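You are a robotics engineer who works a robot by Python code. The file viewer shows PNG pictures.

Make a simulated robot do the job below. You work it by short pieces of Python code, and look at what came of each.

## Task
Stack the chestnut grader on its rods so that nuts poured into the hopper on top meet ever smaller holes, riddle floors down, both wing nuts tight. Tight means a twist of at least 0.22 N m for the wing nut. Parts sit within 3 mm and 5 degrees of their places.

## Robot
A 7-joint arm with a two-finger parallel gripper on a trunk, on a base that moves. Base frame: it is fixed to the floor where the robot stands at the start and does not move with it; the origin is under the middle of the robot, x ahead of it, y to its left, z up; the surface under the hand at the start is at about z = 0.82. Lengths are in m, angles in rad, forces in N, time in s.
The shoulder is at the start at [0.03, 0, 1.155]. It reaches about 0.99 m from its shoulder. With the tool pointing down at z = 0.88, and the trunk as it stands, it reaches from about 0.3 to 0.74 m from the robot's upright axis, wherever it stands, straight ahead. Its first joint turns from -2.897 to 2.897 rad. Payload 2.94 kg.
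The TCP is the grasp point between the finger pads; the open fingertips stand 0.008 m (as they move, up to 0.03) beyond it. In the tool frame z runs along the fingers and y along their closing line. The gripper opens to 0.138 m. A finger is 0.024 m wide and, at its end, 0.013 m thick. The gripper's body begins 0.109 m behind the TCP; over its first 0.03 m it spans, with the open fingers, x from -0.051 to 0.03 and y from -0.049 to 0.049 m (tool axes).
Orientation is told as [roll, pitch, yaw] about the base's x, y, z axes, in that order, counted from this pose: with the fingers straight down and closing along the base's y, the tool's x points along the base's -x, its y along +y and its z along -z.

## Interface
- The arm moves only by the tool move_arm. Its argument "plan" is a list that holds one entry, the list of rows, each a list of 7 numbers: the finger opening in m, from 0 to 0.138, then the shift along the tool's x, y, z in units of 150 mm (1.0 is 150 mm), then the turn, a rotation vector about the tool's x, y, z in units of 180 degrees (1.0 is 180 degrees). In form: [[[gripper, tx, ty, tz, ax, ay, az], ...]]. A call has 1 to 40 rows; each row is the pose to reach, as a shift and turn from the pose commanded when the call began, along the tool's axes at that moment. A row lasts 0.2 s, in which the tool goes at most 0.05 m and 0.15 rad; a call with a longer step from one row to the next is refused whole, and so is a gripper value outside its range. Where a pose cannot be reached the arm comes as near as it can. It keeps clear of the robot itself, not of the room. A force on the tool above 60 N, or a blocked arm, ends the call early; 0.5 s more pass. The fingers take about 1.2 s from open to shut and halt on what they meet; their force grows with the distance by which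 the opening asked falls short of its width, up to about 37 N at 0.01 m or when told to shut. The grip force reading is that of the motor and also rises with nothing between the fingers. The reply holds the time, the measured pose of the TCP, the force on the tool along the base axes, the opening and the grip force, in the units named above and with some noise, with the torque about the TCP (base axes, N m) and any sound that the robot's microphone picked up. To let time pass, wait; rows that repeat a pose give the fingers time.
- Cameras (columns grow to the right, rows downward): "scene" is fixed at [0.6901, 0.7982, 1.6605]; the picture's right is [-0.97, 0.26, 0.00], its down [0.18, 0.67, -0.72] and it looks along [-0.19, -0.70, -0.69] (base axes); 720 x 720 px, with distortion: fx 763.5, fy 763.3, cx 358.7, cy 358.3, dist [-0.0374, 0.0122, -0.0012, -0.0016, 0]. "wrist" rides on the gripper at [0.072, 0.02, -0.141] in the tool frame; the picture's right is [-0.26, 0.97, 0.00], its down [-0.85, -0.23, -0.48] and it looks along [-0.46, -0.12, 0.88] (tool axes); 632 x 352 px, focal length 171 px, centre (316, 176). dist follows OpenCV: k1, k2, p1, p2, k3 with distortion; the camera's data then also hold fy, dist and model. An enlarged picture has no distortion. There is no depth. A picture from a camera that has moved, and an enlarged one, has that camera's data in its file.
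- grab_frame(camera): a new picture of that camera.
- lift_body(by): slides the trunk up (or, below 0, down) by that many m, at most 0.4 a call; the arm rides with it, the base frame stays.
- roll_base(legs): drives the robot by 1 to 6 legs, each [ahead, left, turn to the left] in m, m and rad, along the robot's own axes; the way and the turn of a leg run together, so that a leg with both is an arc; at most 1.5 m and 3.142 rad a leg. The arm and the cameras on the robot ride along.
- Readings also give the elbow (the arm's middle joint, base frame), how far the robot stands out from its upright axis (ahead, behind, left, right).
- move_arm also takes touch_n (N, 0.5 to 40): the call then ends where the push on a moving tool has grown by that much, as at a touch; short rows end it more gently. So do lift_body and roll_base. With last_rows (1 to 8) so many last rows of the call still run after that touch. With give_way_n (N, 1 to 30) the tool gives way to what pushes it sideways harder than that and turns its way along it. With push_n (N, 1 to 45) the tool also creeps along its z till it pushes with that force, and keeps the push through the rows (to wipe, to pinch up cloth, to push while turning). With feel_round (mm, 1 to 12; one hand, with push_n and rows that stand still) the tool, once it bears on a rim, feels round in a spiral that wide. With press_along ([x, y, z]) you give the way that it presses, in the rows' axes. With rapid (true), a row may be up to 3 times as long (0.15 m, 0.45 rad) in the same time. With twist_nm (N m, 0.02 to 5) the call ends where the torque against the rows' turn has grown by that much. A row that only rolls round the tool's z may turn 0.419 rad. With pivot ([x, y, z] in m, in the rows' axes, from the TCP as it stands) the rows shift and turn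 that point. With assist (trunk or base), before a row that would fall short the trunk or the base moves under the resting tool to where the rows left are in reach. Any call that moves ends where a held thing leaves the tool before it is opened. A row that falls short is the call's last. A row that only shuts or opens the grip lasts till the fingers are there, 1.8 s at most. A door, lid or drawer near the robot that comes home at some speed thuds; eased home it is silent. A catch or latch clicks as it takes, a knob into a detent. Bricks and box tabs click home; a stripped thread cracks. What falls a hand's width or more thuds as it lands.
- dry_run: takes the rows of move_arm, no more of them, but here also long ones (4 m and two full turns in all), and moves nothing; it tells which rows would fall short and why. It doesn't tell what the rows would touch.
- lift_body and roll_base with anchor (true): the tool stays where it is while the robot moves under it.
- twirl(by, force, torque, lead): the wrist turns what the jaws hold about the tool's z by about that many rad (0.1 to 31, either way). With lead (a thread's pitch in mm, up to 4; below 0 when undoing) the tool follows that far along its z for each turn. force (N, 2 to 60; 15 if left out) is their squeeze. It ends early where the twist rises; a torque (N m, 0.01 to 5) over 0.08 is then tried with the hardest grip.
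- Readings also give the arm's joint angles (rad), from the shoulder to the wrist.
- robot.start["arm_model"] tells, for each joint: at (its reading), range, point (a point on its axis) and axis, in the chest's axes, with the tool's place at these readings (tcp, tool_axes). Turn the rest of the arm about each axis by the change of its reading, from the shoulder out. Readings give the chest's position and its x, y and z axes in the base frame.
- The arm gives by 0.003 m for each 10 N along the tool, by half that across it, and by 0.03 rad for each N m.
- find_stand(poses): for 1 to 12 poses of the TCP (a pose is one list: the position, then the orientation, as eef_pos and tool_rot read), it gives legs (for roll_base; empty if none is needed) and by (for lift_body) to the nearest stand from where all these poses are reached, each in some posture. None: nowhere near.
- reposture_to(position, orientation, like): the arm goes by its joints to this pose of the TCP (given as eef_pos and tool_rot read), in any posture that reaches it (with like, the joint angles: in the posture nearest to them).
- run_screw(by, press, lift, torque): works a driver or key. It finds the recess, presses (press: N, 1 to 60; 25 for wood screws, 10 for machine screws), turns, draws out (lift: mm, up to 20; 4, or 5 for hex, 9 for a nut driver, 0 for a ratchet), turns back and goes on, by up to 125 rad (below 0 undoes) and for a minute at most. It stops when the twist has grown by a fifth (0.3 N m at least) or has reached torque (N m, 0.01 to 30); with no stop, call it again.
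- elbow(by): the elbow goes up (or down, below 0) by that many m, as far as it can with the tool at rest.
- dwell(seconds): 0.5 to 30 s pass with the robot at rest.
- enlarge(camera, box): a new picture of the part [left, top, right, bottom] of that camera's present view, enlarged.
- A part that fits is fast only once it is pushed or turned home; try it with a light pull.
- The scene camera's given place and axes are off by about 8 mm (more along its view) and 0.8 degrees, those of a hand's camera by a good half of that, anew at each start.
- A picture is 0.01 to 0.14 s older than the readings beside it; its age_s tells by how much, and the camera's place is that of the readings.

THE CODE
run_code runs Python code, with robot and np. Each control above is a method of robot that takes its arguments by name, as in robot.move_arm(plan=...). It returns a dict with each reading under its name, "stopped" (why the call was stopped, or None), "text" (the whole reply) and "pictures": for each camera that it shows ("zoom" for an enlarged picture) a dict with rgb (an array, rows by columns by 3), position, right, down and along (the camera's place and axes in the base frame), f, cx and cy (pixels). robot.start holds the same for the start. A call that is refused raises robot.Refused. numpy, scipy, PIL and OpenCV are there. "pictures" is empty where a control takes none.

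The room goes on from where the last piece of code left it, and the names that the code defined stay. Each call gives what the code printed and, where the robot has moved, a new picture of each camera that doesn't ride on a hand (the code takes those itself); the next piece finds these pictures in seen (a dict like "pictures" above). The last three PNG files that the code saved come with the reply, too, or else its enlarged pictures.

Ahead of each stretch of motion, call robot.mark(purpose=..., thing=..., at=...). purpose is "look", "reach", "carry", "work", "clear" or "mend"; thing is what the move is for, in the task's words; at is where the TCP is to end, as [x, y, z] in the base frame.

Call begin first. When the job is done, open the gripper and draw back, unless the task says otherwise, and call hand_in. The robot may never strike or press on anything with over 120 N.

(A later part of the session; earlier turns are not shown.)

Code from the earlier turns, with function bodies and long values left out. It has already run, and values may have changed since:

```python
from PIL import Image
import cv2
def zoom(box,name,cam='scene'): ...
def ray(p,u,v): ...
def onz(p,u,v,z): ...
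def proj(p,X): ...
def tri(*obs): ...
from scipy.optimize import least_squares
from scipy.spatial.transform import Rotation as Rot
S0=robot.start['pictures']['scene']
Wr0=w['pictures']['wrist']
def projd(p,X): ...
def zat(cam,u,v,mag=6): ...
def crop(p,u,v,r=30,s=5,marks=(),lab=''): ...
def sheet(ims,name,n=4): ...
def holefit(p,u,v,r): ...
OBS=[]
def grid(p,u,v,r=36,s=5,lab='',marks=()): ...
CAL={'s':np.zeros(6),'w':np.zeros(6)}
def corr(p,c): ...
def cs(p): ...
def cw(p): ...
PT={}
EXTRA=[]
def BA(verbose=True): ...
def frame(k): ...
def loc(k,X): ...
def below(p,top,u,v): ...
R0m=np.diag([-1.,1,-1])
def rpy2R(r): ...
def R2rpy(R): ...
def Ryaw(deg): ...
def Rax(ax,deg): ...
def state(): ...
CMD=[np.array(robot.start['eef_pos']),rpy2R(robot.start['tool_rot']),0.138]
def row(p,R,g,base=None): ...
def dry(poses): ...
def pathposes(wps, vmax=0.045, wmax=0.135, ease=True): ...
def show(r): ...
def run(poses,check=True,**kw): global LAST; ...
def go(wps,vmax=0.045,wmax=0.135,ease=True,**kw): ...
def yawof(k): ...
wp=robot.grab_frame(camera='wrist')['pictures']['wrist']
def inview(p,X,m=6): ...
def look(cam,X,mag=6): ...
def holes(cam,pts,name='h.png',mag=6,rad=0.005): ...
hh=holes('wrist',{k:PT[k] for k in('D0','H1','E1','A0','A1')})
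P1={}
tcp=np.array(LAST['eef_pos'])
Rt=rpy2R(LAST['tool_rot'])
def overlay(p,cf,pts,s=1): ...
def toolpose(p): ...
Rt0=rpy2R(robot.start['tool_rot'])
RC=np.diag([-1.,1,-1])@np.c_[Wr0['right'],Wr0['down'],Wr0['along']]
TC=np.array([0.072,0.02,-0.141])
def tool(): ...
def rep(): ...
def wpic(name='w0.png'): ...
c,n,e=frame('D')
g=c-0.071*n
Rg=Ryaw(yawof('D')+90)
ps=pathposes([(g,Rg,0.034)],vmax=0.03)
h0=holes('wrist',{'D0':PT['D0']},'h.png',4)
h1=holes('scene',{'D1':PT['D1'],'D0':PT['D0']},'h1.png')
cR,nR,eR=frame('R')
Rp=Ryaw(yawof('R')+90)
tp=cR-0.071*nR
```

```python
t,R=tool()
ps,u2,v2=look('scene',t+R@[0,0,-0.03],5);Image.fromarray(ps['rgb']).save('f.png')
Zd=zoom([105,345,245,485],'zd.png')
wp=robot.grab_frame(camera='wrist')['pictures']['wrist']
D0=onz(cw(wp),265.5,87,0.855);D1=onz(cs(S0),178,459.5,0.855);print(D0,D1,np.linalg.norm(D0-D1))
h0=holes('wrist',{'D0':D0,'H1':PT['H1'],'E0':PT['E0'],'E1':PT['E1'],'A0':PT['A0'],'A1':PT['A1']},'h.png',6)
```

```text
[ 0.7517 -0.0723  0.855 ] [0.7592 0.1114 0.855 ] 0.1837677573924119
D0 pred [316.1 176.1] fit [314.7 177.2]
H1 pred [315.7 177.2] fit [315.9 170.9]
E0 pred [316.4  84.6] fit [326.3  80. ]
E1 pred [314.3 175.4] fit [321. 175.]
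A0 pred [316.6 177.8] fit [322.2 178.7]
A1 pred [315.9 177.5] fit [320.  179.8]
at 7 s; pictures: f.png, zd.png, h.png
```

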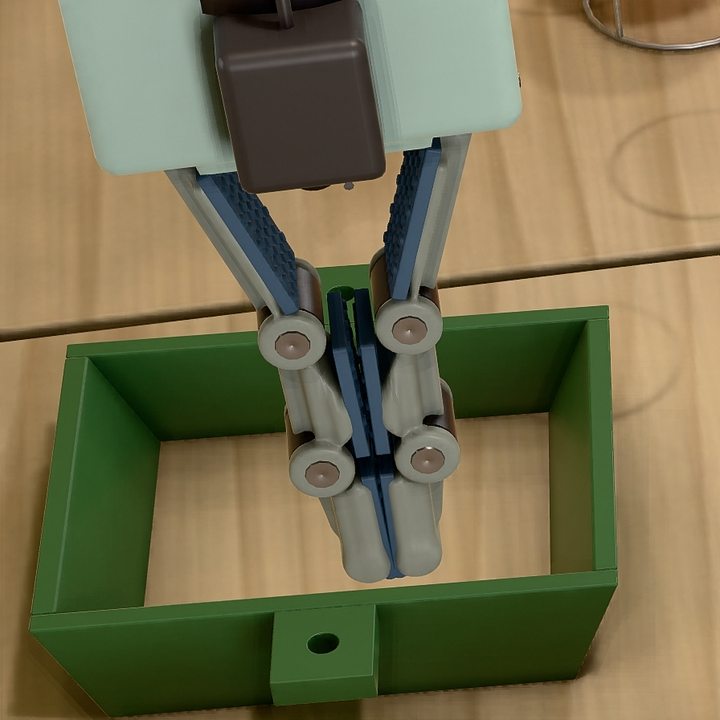

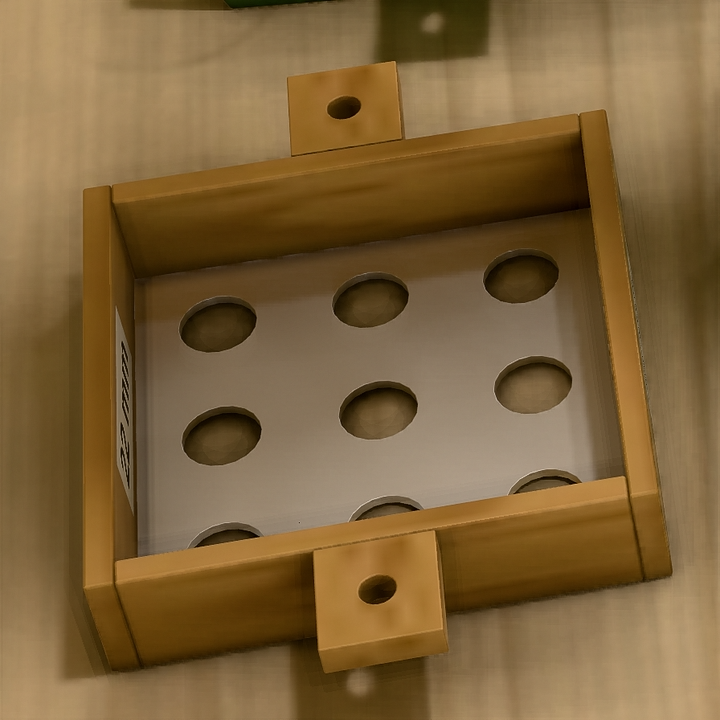

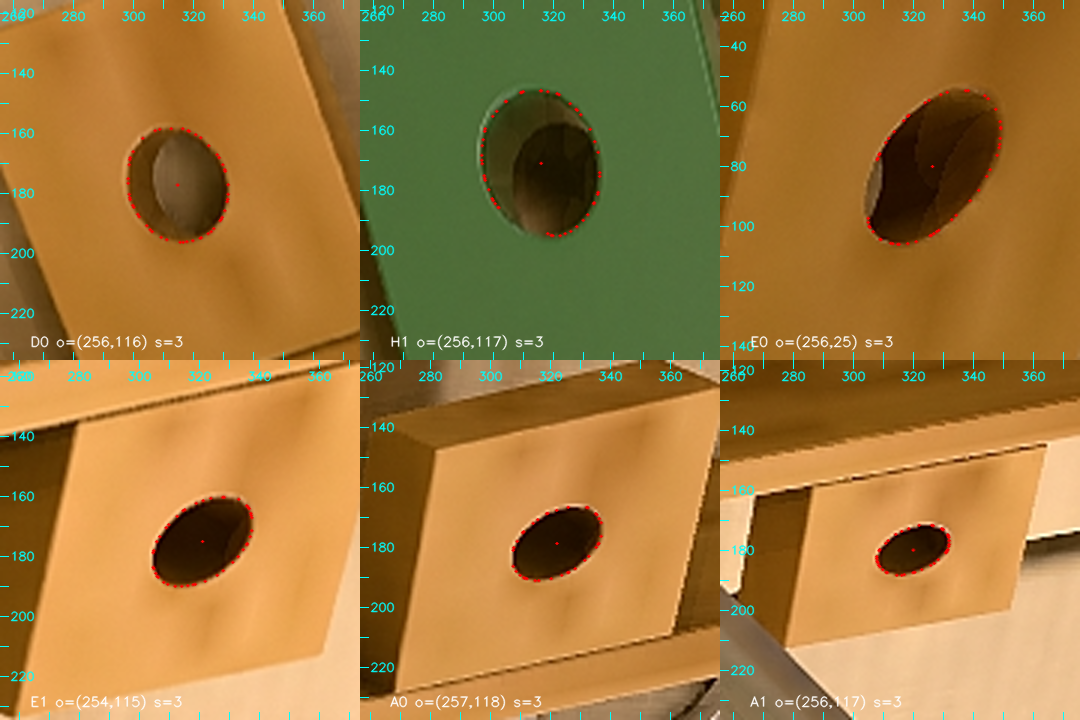

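```python
for k in ('H1','E0','E1','A0','A1'): OBS.append((k,'w',*h0[k]))
OBS.append(('G0','w',*h0['D0']))
h1=holes('scene',{'G0':D0,'G1':D1},'h1.png')
OBS.append(('G0','s',*h1['G0']));OBS.append(('G1','s',*h1['G1']))
EXTRA.append(lambda p,c:[(p['G1'][2]-p['A0'][2])/.0001,(p['G0'][2]-p['A0'][2])/.0001,(np.linalg.norm(p['G1']-p['G0'])-.184)/.0001])
PT['G0']=D0;PT['G1']=D1
ims=[];P2={}
for k in ('b3','b1','b2','R1'):
    p,u,v=look('wrist',PT[k]);P2[k]=p;ims.append(grid(p,u,v,r=60,s=3,lab=k,marks=[(u,v)]))
sheet(ims,'w.png',4)
BA()
c,n,e=frame('G');print(c,yawof('G'))
def Rsp(yaw,tilt):
    # fingers close along the yawed y; tool tilted so the fingers point outward (+x)
    return Rax([0,0,1],yaw)@Rax([0,1,0],-tilt)@R0m
print(Rsp(0,12))
dry([((c[0]-0.01,c[1],0.93),Rsp(yawof('G'),12)),((c[0],c[1],0.853),Rsp(yawof('G'),12)),((0.69,0.03,1.16),Rsp(yawof('G'),12))]);
```

```text
G0 pred [361.1 362.2] fit [358.5 365.1]
G1 pred [360.8 361.8] fit [362.4 364.6]
A0 [0.3752 0.2111 0.8553] [0.0006 0.0006 0.0027]
A1 [0.3853 0.3947 0.8553] [0.0012 0.0008 0.0027]
B0 [0.8445 0.2649 0.8553] [0.001  0.0014 0.0027]
B1 [0.6609 0.2734 0.8552] [0.0009 0.0008 0.0027]
C0 [ 0.3445 -0.2857  0.8553] [0.0013 0.0009 0.0027]
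C1 [ 0.3717 -0.1039  0.8553] [0.0008 0.0007 0.0027]
D0 [ 0.7641 -0.0799  0.8553] [0.0009 0.0011 0.0027]
D1 [0.7732 0.1038 0.8553] [0.0007 0.0011 0.0027]
E0 [ 0.3534 -0.043   0.8553] [0.0006 0.0006 0.0027]
E1 [0.3688 0.1402 0.8553] [0.0005 0.0006 0.0027]
G0 [ 0.7526 -0.0718  0.8552] [0.0009 0.001  0.0027]
G1 [0.759  0.1121 0.8553] [0.0007 0.0011 0.0028]
H0 [ 0.6896 -0.319   0.8591] [0.0015 0.001  0.0028]
H1 [ 0.7143 -0.1368  0.8591] [0.001  0.001  0.0028]
R0 [ 0.5609 -0.0568  1.1134] [0.0007 0.0006 0.0027]
R1 [0.5704 0.1269 1.1134] [0.0005 0.0005 0.0027]
b0 [ 0.4947 -0.0682  0.8314] [0.0008 0.0007 0.0028]
b1 [0.6372 0.1381 0.8314] [0.0006 0.0008 0.0028]
b2 [0.5057 0.1449 0.8314] [0.0005 0.0005 0.0028]
b3 [ 0.6262 -0.0754  0.8314] [0.0007 0.0007 0.0028]
f0 [ 0.5611 -0.0569  0.8286] [0.0008 0.0006 0.0029]
f1 [0.5708 0.1269 0.8286] [0.0005 0.0007 0.0029]
n1 [0.5003 0.2418 0.8304] [0.0007 0.0006 0.0028]
n2 [0.6451 0.3806 0.8304] [0.0012 0.0009 0.0028]
cost 10.032492357120393 L,zr [0.1839 0.8553] {'s': array([-0.0005, -0.0022,  0.0082, -0.0013, -0.0018, -0.0013]), 'w': array([-0.0005,  0.0008,  0.0006,  0.0034, -0.0039, -0.0019])} sdw [0.0007 0.0015 0.0024 0.0008 0.0019 0.003 ]
[0.7558 0.0202 0.8552] -1.9957115871085256
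[[-0.9781  0.      0.2079]
 [ 0.      1.      0.    ]
 [-0.2079  0.     -0.9781]]
every row is in reach
at 7 s; pictures: scene, h1.png, w.png
```

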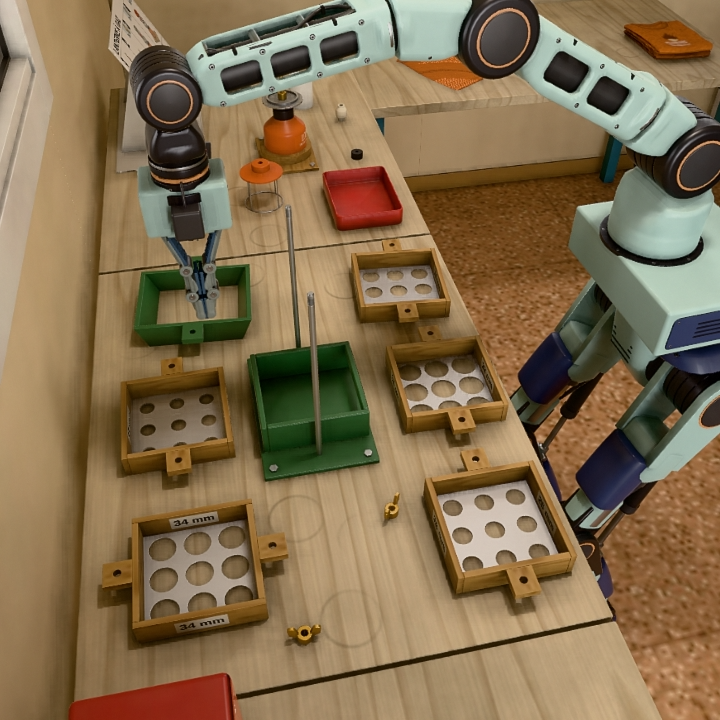

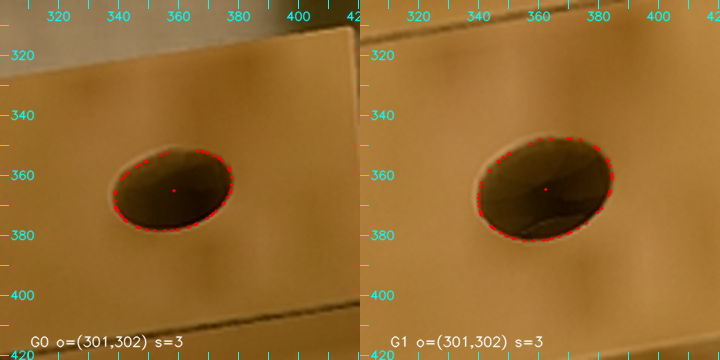

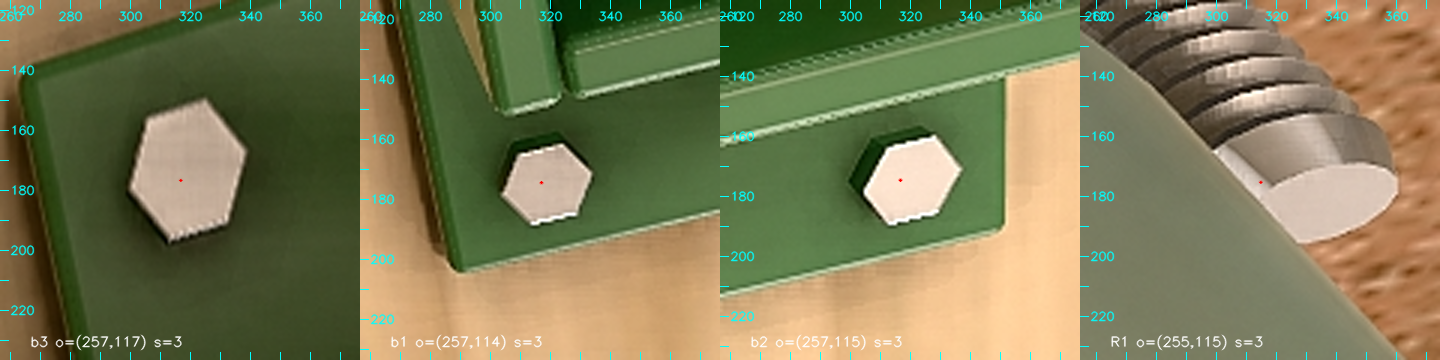

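```python
for k,(u,v) in {'b3':(319.3,173.7),'b1':(319,175),'b2':(320.7,174.7),'R1':(337,182)}.items(): OBS.append((k,'w',P2[k],u,v))
VS=[.0007,.0012]
def BA(verbose=True):
    names=sorted({o[0] for o in OBS})
    views=[]
    for o in OBS:
        if o[1]=='w' and tuple(np.round(o[2]['position'],4)) not in views: views.append(tuple(np.round(o[2]['position'],4)))
    x0=[*CAL['s'],*CAL['w'],0.184,0.857]
    for n in names:
        if n not in PT:
            ob=[(o[2],o[3],o[4]) for o in OBS if o[0]==n]
            PT[n]=tri(*ob)[0] if len(ob)>1 else onz(*ob[0],0.84)
        x0+=list(PT[n])
    nv=len(x0);x0+=[0]*6*len(views)
    def res(x,show=False):
        c={'s':x[:6],'w':x[6:12]};L,zr=x[12:14];p={n:x[14+3*i:17+3*i] for i,n in enumerate(names)}
        r=[c['s'][:3]/[.004,.004,.008],c['s'][3:]/.009,c['w'][:3]/.003,c['w'][3:]/.005,x[nv:]/np.tile([VS[0]]*3+[VS[1]]*3,len(views)),[(L-.184)/.0002,(zr-.856)/.002]]
        for n,k,pic,u,v in OBS:
            cc=c[k]
            if k=='w':
                j=views.index(tuple(np.round(pic['position'],4)));cc=cc+x[nv+6*j:nv+6*j+6]
            e=proj(corr(pic,cc),p[n])[0]-[u,v];r.append(e/1.0)
            if show and np.abs(e).max()>1.5: print('  res',n,k,e)
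        for k in 'ABCDEH':
            r.append([(np.linalg.norm(p[k+'0']-p[k+'1'])-L)/.0001])
            if k!='H': r.append([(p[k+'0'][2]-zr)/.0001,(p[k+'1'][2]-zr)/.0001])
        r.append([(p['H0'][2]-p['H1'][2])/.0001,(np.linalg.norm(p['R0']-p['R1'])-L)/.0002,(p['R0'][2]-p['R1'][2])/.0001,(p['n1'][2]-p['n2'][2])/.0002,(p['f0'][2]-p['f1'][2])/.0001])
        r.append((p['f0']-p['R0'])[:2]/.0005);r.append((p['f1']-p['R1'])[:2]/.0005)
        r.append([(p[b][2]-p['b2'][2])/.0001 for b in('b0','b1','b3')])
        for f in EXTRA: r.append(f(p,c))
        return np.concatenate([np.ravel(a) for a in r])
    s=least_squares(res,np.array(x0),x_scale=0.001,loss='soft_l1',f_scale=2.0)
    x=s.x;res(x,True)
    CAL['s'],CAL['w']=x[:6],x[6:12]
    sd=np.sqrt(np.diag(np.linalg.pinv(s.jac.T@s.jac)))
    for i,n in enumerate(names):
        PT[n]=x[14+3*i:17+3*i]
        if verbose: print(n,PT[n],sd[14+3*i:17+3*i])
    print('cost',s.cost,'L,zr',x[12:14],CAL,'sdw',sd[6:12]);print(x[nv:].reshape(-1,6))
BA(False)
for k in 'GR': print(k,frame(k)[0],yawof(k))
c,n,e=frame('G');Rg=Rsp(yawof('G'),12)
t,R=tool();CMD[0],CMD[1]=t,R
hov=c-0.0235*Rg[:,2];hov[2]=0.905
robot.mark(purpose='mend',thing='22 mm riddle',at=[float(hov[0]),float(hov[1]),0.854])
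r=go([(hov,Rg,0.097)])
rep();wpic()
t,R=tool()
pw,u,v=look('wrist',t+R@[0,0,0.02],2.5);ps,u2,v2=look('scene',t+R@[0,0,0.0],5)
pts=[t+R@[x,y,z] for x in(-.012,.012) for y in(-.0485,.0485) for z in(0,.01,.02,.03)]
sheet([overlay(pw,cw,pts,1.5),overlay(ps,cs,pts)],'f.png')
```

```text
cost 7.194503804573601 L,zr [0.184  0.8557] {'s': array([-0.0005, -0.0028,  0.0072, -0.0015, -0.0016, -0.0011]), 'w': array([-0.001 ,  0.0009,  0.0003,  0.0039, -0.0029, -0.0012])} sdw [0.0008 0.0012 0.0015 0.001  0.0019 0.003 ]
[[-0.      0.0002 -0.0006 -0.0002 -0.0003 -0.0003]
 [ 0.0002 -0.0002 -0.0003 -0.      0.0001  0.0006]
 [-0.0003 -0.      0.0011  0.0004  0.     -0.0004]]
G [0.7558 0.02   0.8557] -2.026856606806133
R [0.5655 0.0347 1.114 ] -2.9442469576008845
{'stopped': None, 'time_s': 10.5, 'eef_pos': [0.75, 0.0222, 0.9037], 'tool_rot': [-0.004, -0.208, -0.035], 'contact_force': [-0.3, -0.1, -0.6], 'ft_torque': [0.0, 0.03, 0.02], 'gripper_width': 0.0968, 'grasp_force': 0.0, 'joint angles': [-0.138, 1.1, -0.229, 0.934, 0.23, 0.922, -0.033], 'elbow': [0.3677, 0.038, 1.29]}
    ["joints allow a turn about the tool's z of: [3.316, -3.316]", 'robot x, y, heading: [-0.0007, 0.0009, 0.004]', 'chest position: [0.0001, -0.0004, 1.1553]']
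    meas-cmd [-0.0009  0.002  -0.0013] [-0.0039  0.0016 -0.0005]
tool [0.7503 0.0222 0.9044] [ -0.1396 -11.9409  -1.9202] err [-0.0007  0.0021 -0.0006] [-0.1345  0.0638  0.0777]
at 10 s; pictures: scene, w0.png, f.png
```

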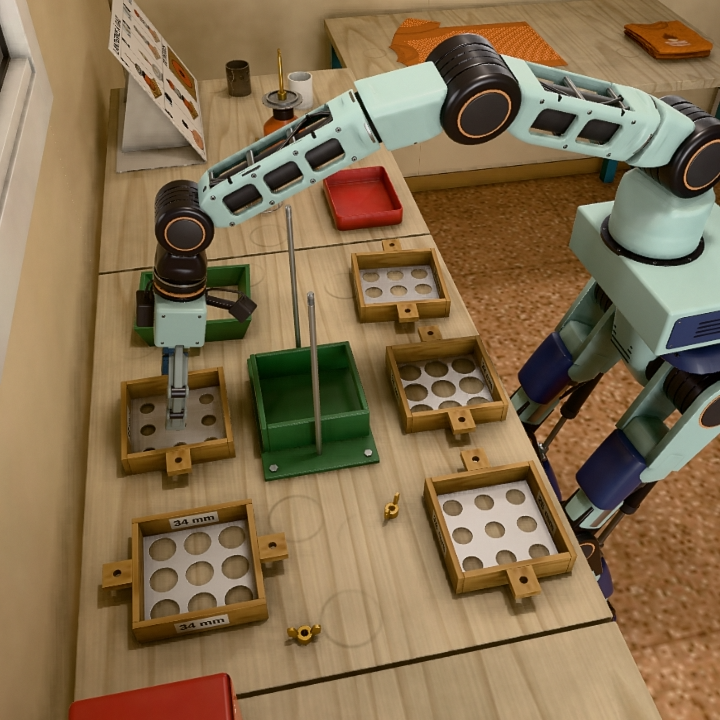

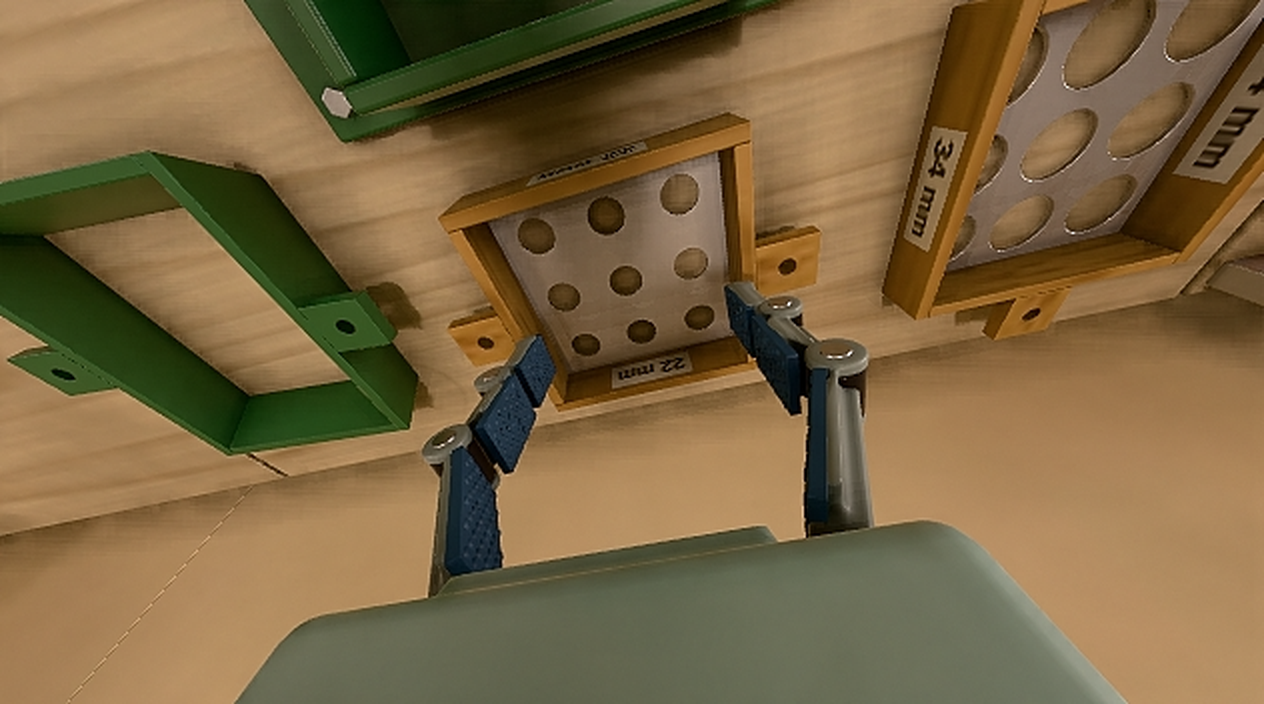

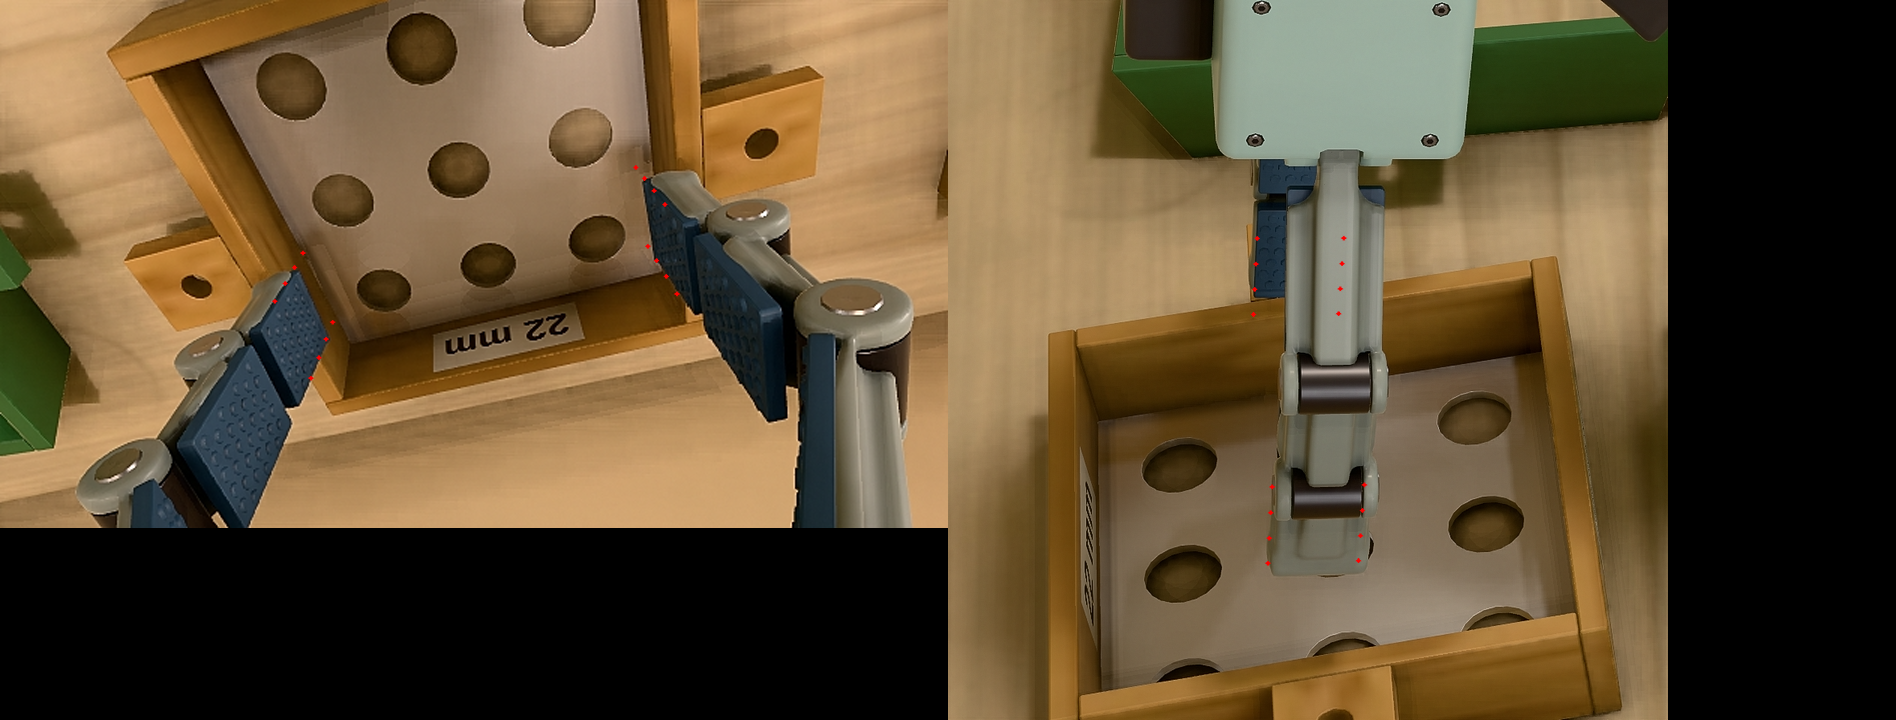

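```python
h0=holes('wrist',{k:PT[k] for k in('G0','G1','H0','H1','B0')},'h.png',6)
for k in h0: OBS.append((k,'w',*h0[k]))
BA(False)
for k in 'GR': print(k,frame(k)[0],yawof(k))
def sync():
    t,R=tool();CMD[0],CMD[1]=t,R
sync()
c,n,e=frame('G');Rg=Rsp(yawof('G'),12)
g=c-0.012*Rg[:,2];g[2]=0.8555
robot.mark(purpose='mend',thing='22 mm riddle',at=g.tolist())
r=run(pathposes([(g,Rg,0.097)],vmax=0.025)+[(g,Rg,0.138)])
rep();wpic()
t,R=tool()
pw,u,v=look('wrist',t+R@[0,0,0.0],2);ps,u2,v2=look('scene',t+R@[0,0,0.0],5)
sheet([cv2.resize(pw['rgb'],None,fx=1.5,fy=1.5),ps['rgb']],'f.png')
```

```text
G0 pred [317.8 174.1] fit [318.2 181.7]
G1 pred [315.2 176.7] fit [308.3 186.7]
H0 pred [181.7 175.1] fit [190.5 183.6]
H1 pred [314.6 177.9] fit [318.3 187.1]
B0 pred [315.8 174.1] fit [305.  180.7]
cost 8.472748836910364 L,zr [0.1841 0.8561] {'s': array([-0.0025, -0.0034,  0.0067, -0.0015, -0.    ,  0.0008]), 'w': array([-0.0013,  0.0005, -0.0008,  0.0038, -0.0043,  0.0011])} sdw [0.0006 0.001  0.0014 0.001  0.0014 0.0021]
[[ 0.      0.0006 -0.0003 -0.0004 -0.0002 -0.0003]
 [ 0.0002 -0.0002 -0.0002  0.      0.0001  0.0005]
 [-0.0003 -0.      0.0012  0.0004 -0.     -0.0005]
 [-0.     -0.0003 -0.0005  0.0002 -0.      0.0004]]
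G [0.7561 0.0188 0.8561] -2.184157489443424
R [0.5656 0.0342 1.1145] -3.0865670134071452
{'stopped': None, 'time_s': 16.3, 'eef_pos': [0.7537, 0.0192, 0.8565], 'tool_rot': [0.004, -0.211, -0.042], 'contact_force': [1.1, 1.2, 0.6], 'ft_torque': [0.04, 0.0, 0.06], 'gripper_width': 0.1389, 'grasp_force': 0.0, 'joint angles': [-0.122, 1.182, -0.215, 0.911, 0.239, 0.857, -0.037], 'elbow': [0.3723, 0.0338, 1.2616]}
    ["joints allow a turn about the tool's z of: [3.316, -3.316]", 'robot x, y, heading: [-0.0007, 0.0009, 0.004]', 'chest position: [-0.0007, -0.0, 1.1552]']
    meas-cmd [0.0001 0.0003 0.001 ] [ 0.0038 -0.0017 -0.003 ]
tool [0.7535 0.0175 0.8563] [  0.2587 -12.17    -2.4344] err [-0.0001 -0.0014  0.0008] [ 0.246  -0.18   -0.1961]
at 16 s; pictures: scene, h.png, w0.png, f.png
```

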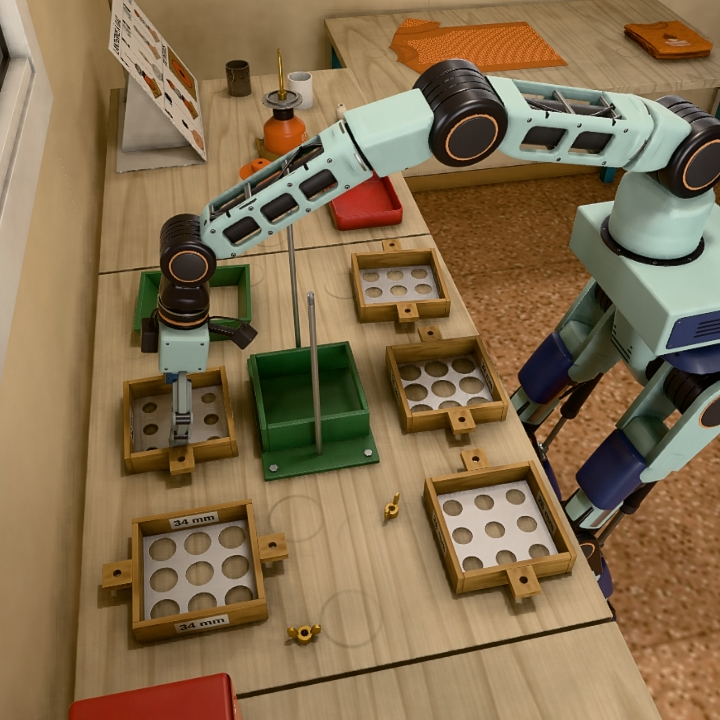

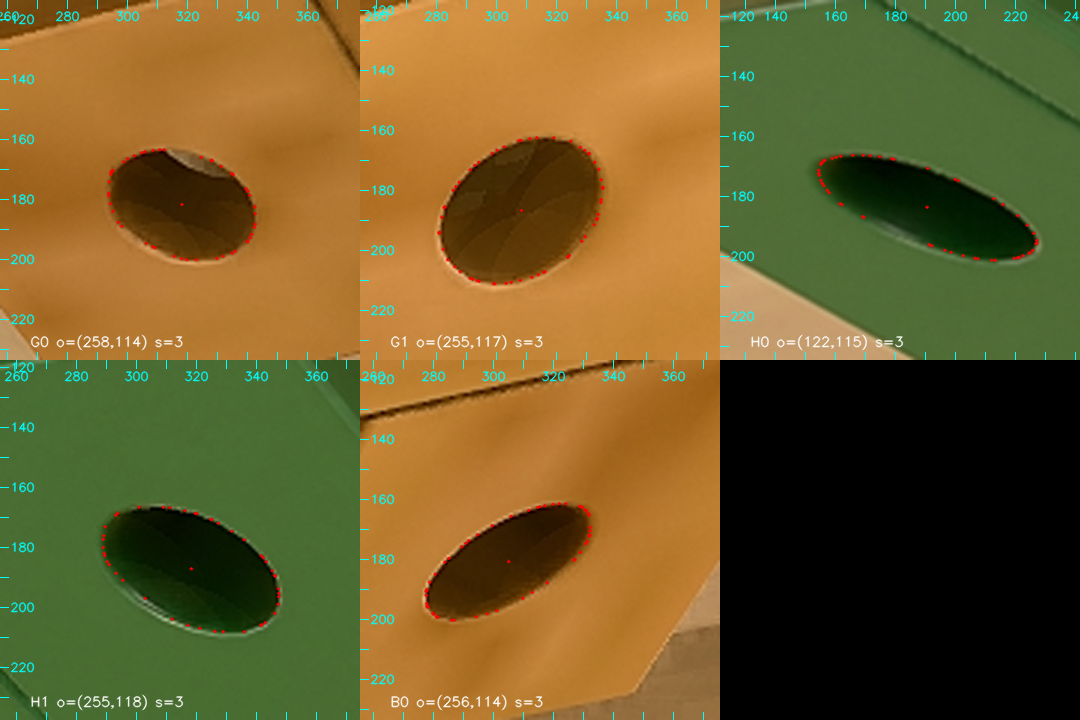

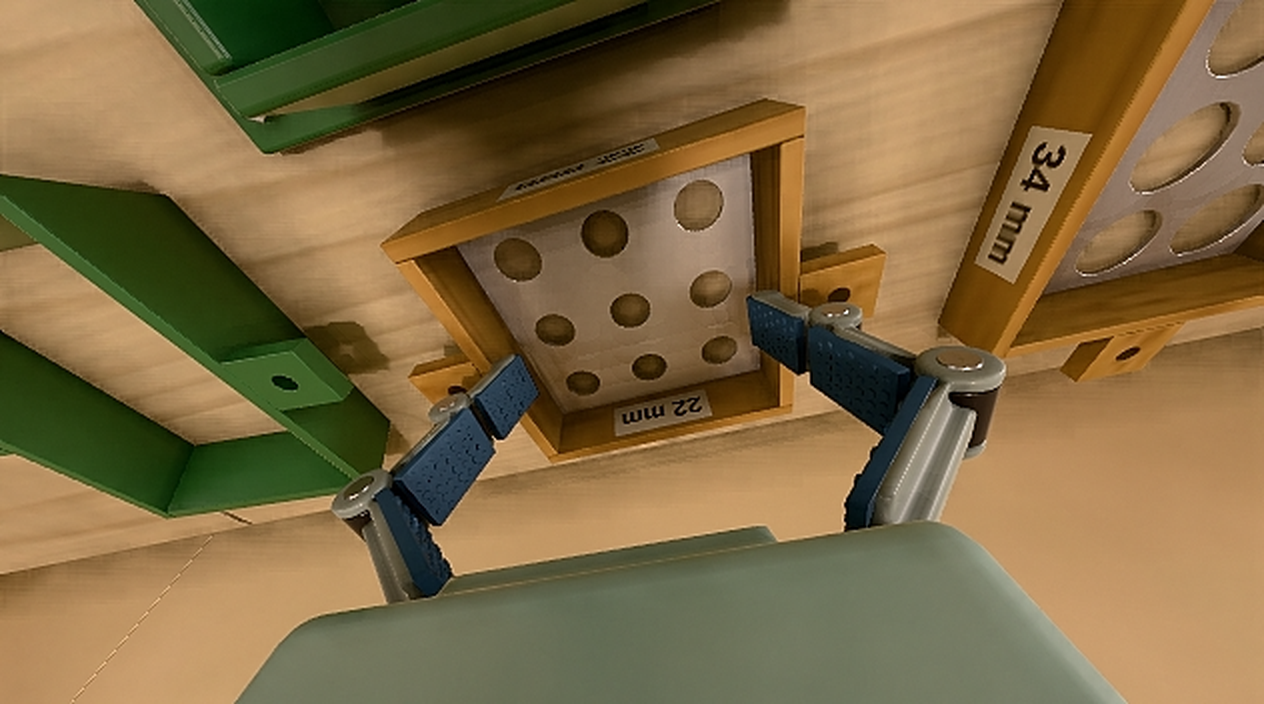

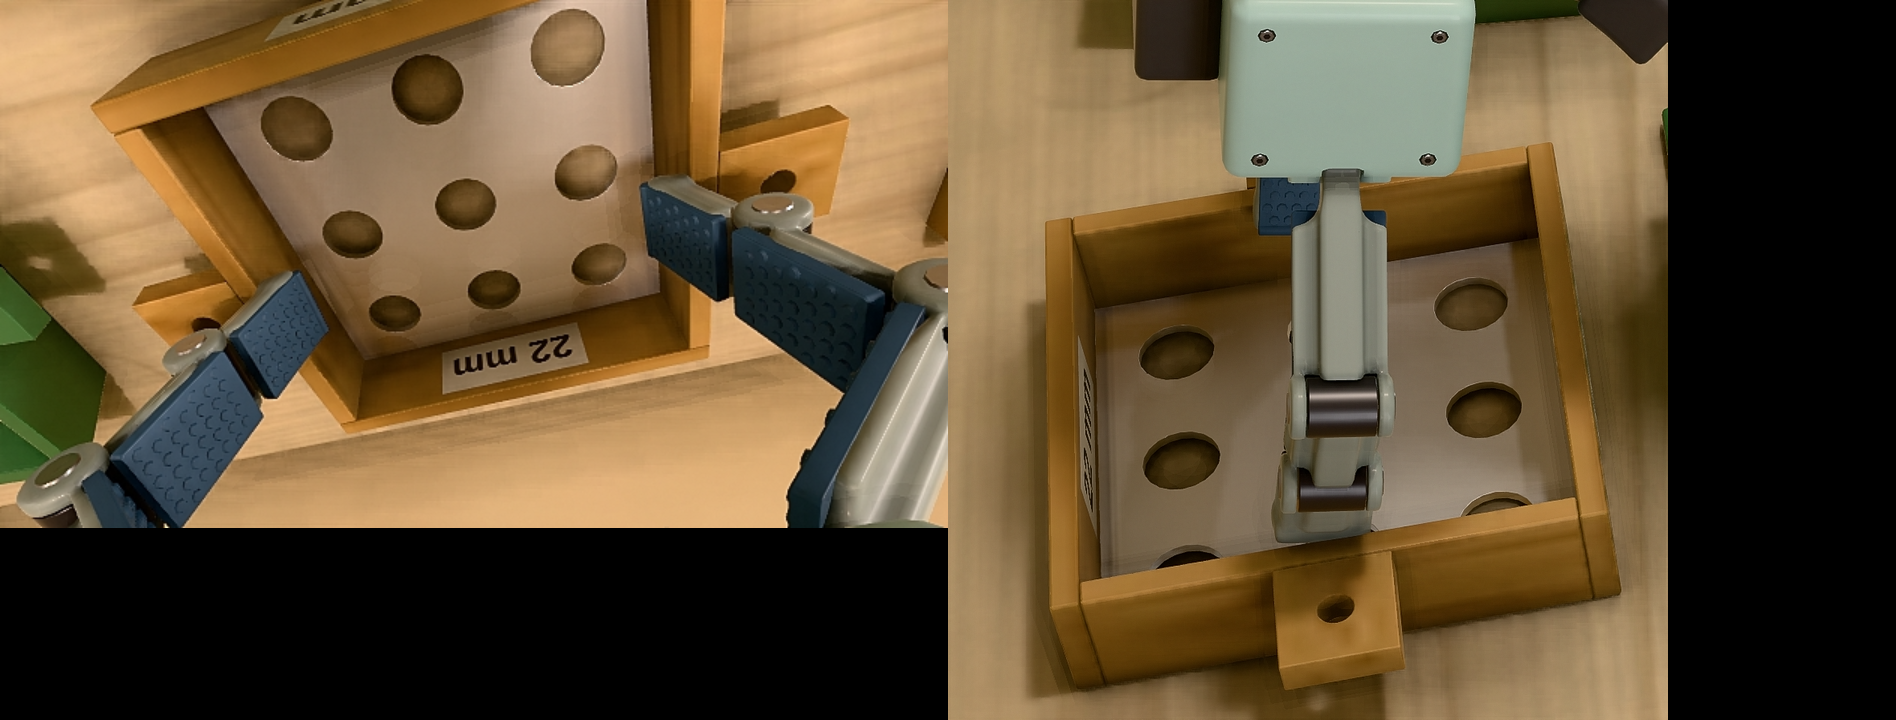

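```python
r=robot.dwell(seconds=1.0);show(r)
c,n,e=frame('G')
cor={f'c{i}':c+a*0.075*n+b*0.075*e-0.003*n for i,(a,b) in enumerate([(-1,-1),(-1,1),(1,1),(1,-1)])}
ims=[];Q={}
for cam in('wrist','scene'):
    for k,X in cor.items():
        p,u,v=look(cam,X,4 if cam=='wrist' else 6);Q[cam,k]=p;ims.append(grid(p,u,v,r=50,s=3,lab=cam+k,marks=[(u,v)]))
sheet(ims,'w.png',4)
t,R=tool()
ims=[]
for y in(-0.065,0.065):
    p,u,v=look('wrist',t+R@[0,y,0.0],5);ims.append(p['rgb'])
sheet(ims,'f.png')
```

```text
{'stopped': None, 'time_s': 17.3, 'eef_pos': [0.7537, 0.0192, 0.8565], 'tool_rot': [0.004, -0.211, -0.042], 'contact_force': [1.6, -0.5, 1.2], 'ft_torque': [-0.03, 0.05, 0.02], 'gripper_width': 0.1389, 'grasp_force': 0.0, 'joint angles': [-0.122, 1.182, -0.215, 0.911, 0.239, 0.857, -0.037], 'elbow': [0.3723, 0.0338, 1.2616]}
    ['mean force: [1.24, 0.2, 1.24]', 'robot x, y, heading: [-0.0007, 0.0009, 0.004]', 'chest position: [-0.0007, -0.0, 1.1552]']
at 17 s; pictures: scene, w.png, f.png
```

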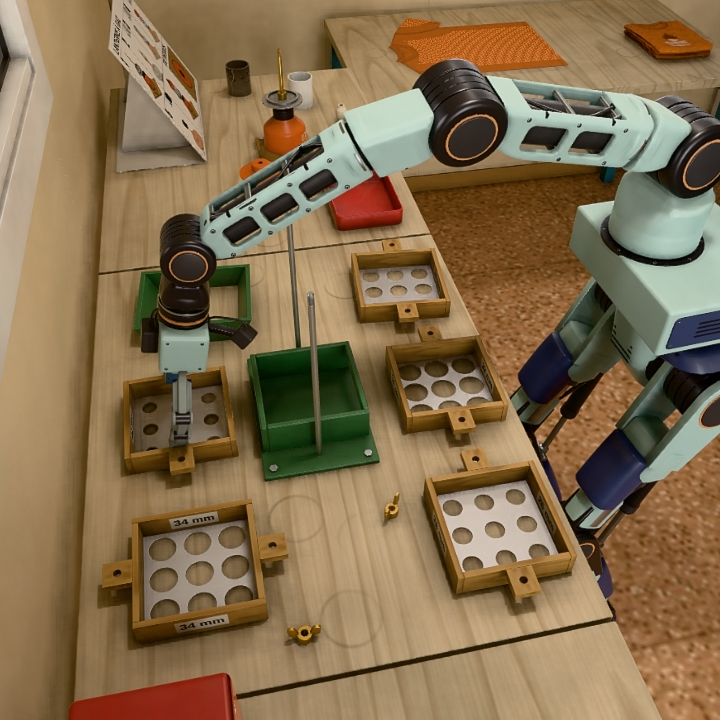

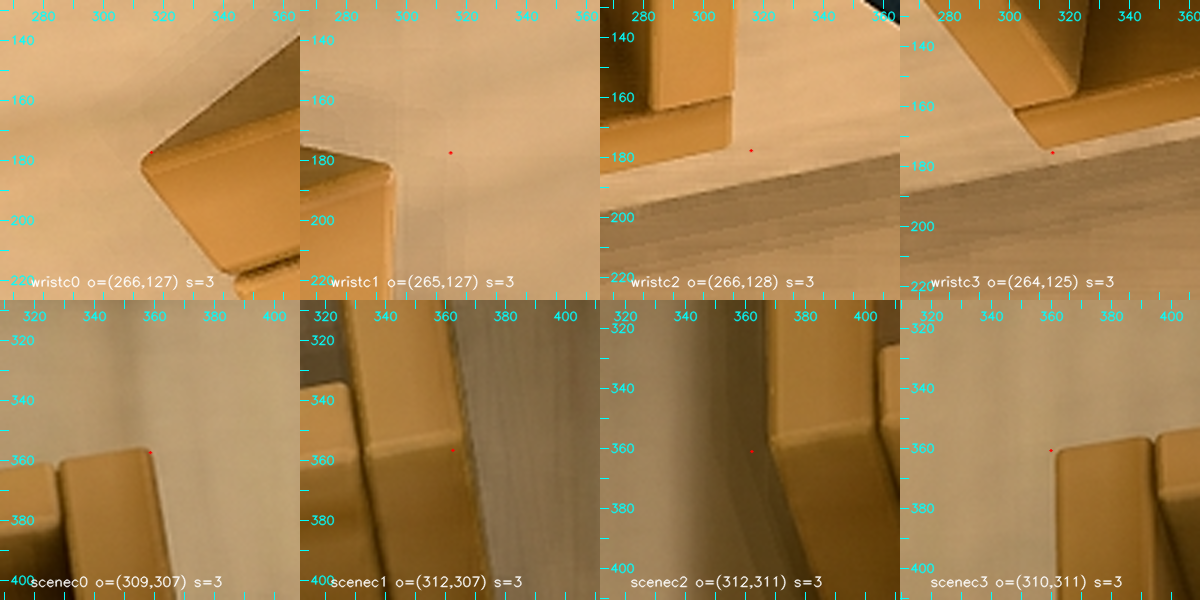

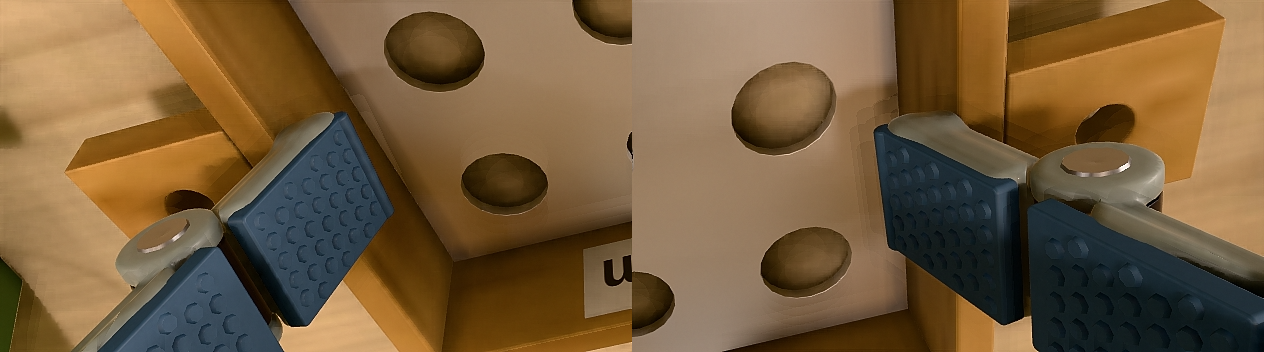

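```python
sync();t0,Rt0=CMD[0].copy(),CMD[1].copy()
c,n,e=frame('G');c=c-0.0035*n+[0,-0.001,0]
def lugpose(c,n,e,side,tilt,depth=0.012,off=0.0,mid=0.088):
    # side -1: the lug at -e. tool y = +e; tilted so that the wrist leans to -n
    yaw=np.degrees(np.arctan2(n[1],n[0]));R=Rsp(yaw,tilt)
    T=c+side*mid*e-off*n+[0,0,-depth]
    return T-0.030*R[:,2],R
g,Rg=lugpose(c,n,e,-1,12)
robot.mark(purpose='mend',thing='22 mm riddle',at=g.tolist())
ps=[(t0,Rt0,0.10)]+pathposes([(t0+[0,0,0.035],Rt0,0.10),(g+[0,0.02,0.042],Rg,0.064),(g+[0,0,0.032],Rg,0.064)],vmax=0.035)
r=run(ps);rep();wpic()
h0=holes('wrist',{'0':c-0.092*e,'1':c+0.092*e},'h.png',5);h1=holes('scene',{'1':c+0.092*e},'h1.png')
for k in h0: print(onz(cw(h0[k][0]),*h0[k][1:],0.856))
print(onz(cs(h1['1'][0]),*h1['1'][1:],0.856))
```

```text
{'stopped': None, 'time_s': 19.6, 'eef_pos': [0.7435, -0.069, 0.9054], 'tool_rot': [-0.003, -0.208, -0.03], 'contact_force': [0.3, 0.0, -0.5], 'ft_torque': [0.02, -0.02, -0.01], 'gripper_width': 0.0637, 'grasp_force': 0.1, 'joint angles': [0.012, 1.08, -0.195, 0.965, 0.229, 0.906, -0.178], 'elbow': [0.3636, -0.0113, 1.2924]}
    ["joints allow a turn about the tool's z of: [3.491, -3.142]", 'robot x, y, heading: [-0.0007, 0.0009, 0.004]', 'chest position: [-0.0006, 0.0001, 1.1552]']
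    meas-cmd [ 0.0005  0.0007 -0.    ] [-0.0029  0.0015  0.0075]
tool [ 0.7439 -0.0696  0.905 ] [ -0.2481 -12.      -1.8619] err [ 0.0009  0.0001 -0.0004] [-0.2425  0.0086  0.2707]
0 pred [316.3 176.4] fit [313.1 180.2]
1 pred [315.6 176.7] fit [310.1 178.8]
1 pred [359.9 358.4] fit [363.4 358.7]
[ 0.7499 -0.075   0.856 ]
[0.7563 0.109  0.856 ]
[0.7553 0.1101 0.856 ]
at 20 s; pictures: scene, w0.png, h.png, h1.png
```

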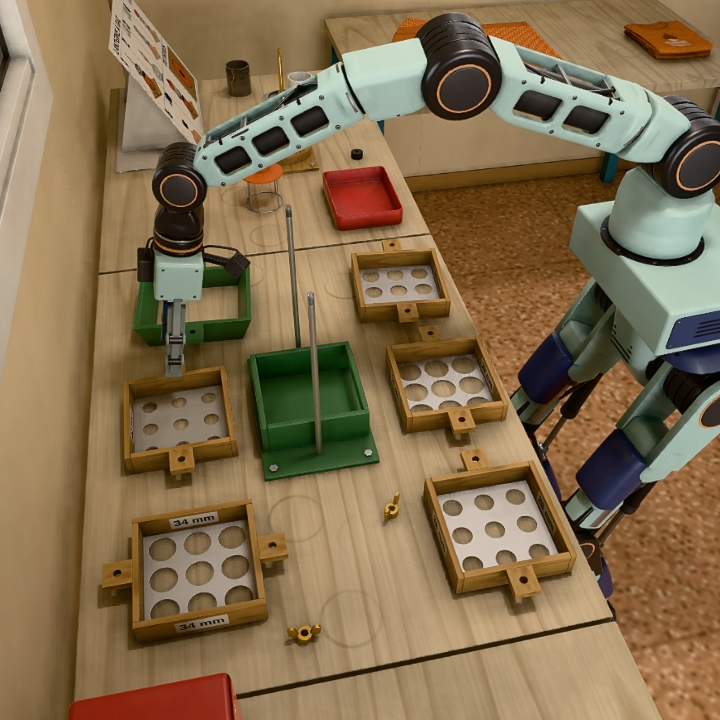

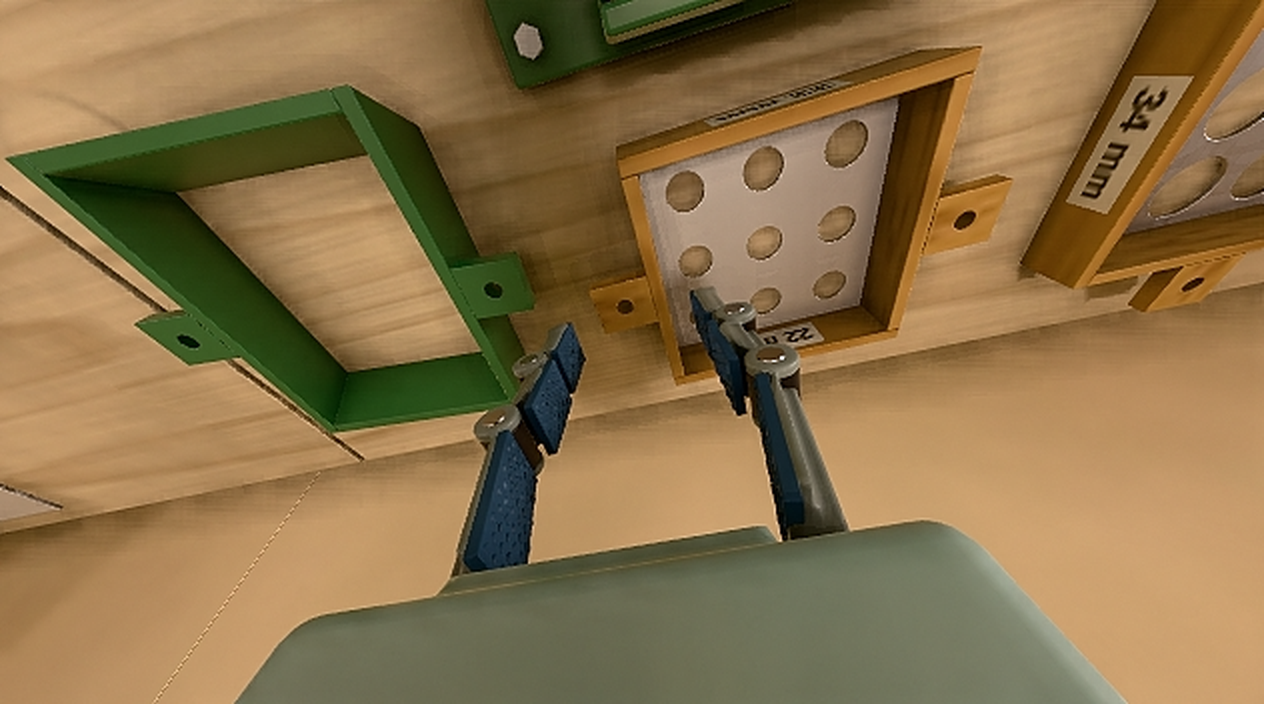

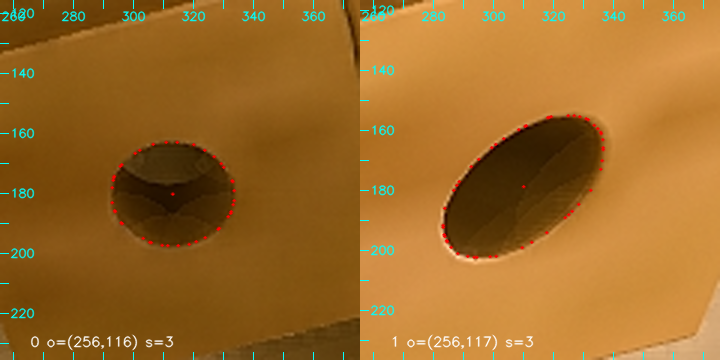

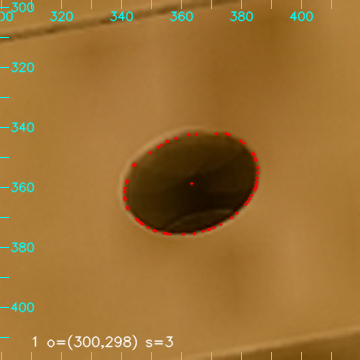

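```python
PT['J0']=onz(cw(h0['0'][0]),*h0['0'][1:],0.856);PT['J1']=onz(cw(h0['1'][0]),*h0['1'][1:],0.856)
c,n,e=frame('J');g,Rg=lugpose(c,n,e,-1,12,depth=0.013)
sync()
r=run(pathposes([(g,Rg,0.064)],vmax=0.02)+[(g,Rg,0.0)])
rep()
t,R=tool();p,u,v=look('wrist',t+R@[0,0,0.01],4);im0=p['rgb']
robot.mark(purpose='carry',thing='22 mm riddle',at=(g+[0,0,0.015]).tolist())
r=run([(g+[0,0,z],Rg,0.0) for z in(.004,.009,.013,.015,.015,.015,.015,.015)])
rep();wpic()
t,R=tool();p,u,v=look('wrist',t+R@[0,0,0.01],4)
sheet([im0,p['rgb']],'f.png');zoom([100,320,260,480],'zd.png');
```

```text
{'stopped': None, 'time_s': 21.7, 'eef_pos': [0.7423, -0.0691, 0.8711], 'tool_rot': [0.005, -0.209, -0.041], 'contact_force': [0.1, -0.1, 0.1], 'ft_torque': [-0.21, -0.22, 0.03], 'gripper_width': 0.0419, 'grasp_force': 36.1, 'joint angles': [0.023, 1.127, -0.182, 0.97, 0.237, 0.852, -0.183], 'elbow': [0.3682, -0.0148, 1.2822]}
    ["joints allow a turn about the tool's z of: [3.491, -3.142]", 'robot x, y, heading: [-0.0007, 0.0009, 0.004]', 'chest position: [-0.0006, -0.0, 1.1552]']
    meas-cmd [-0.0015  0.0016 -0.0012] [ 0.0049  0.0003 -0.0054]
tool [ 0.7433 -0.0702  0.8719] [  0.2528 -11.9822  -2.2699] err [-0.0005  0.0005 -0.0004] [ 0.2478  0.0086 -0.2353]
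{'stopped': None, 'time_s': 23.4, 'eef_pos': [0.7436, -0.0699, 0.8866], 'tool_rot': [-0.003, -0.21, -0.04], 'contact_force': [0.5, 0.8, -1.3], 'ft_torque': [-0.24, -0.02, -0.01], 'gripper_width': 0.0419, 'grasp_force': 36.0, 'joint angles': [0.0, 1.108, -0.223, 0.97, 0.269, 0.878, -0.194], 'elbow': [0.3689, -0.007, 1.2869]}
    ['mean force: [0.26, -0.36, -2.15]', "joints allow a turn about the tool's z of: [3.491, -3.142]", 'robot x, y, heading: [-0.0007, 0.0009, 0.004]', 'chest position: [0.0005, -0.0002, 1.1584]']
    meas-cmd [-0.0002  0.0008 -0.0007] [-0.003  -0.0005 -0.006 ]
tool [ 0.7428 -0.0709  0.8872] [ -0.069  -11.9424  -2.2903] err [-0.001  -0.0002 -0.0002] [-0.0653  0.06   -0.3226]
at 23 s; pictures: scene, w0.png, f.png, zd.png
```

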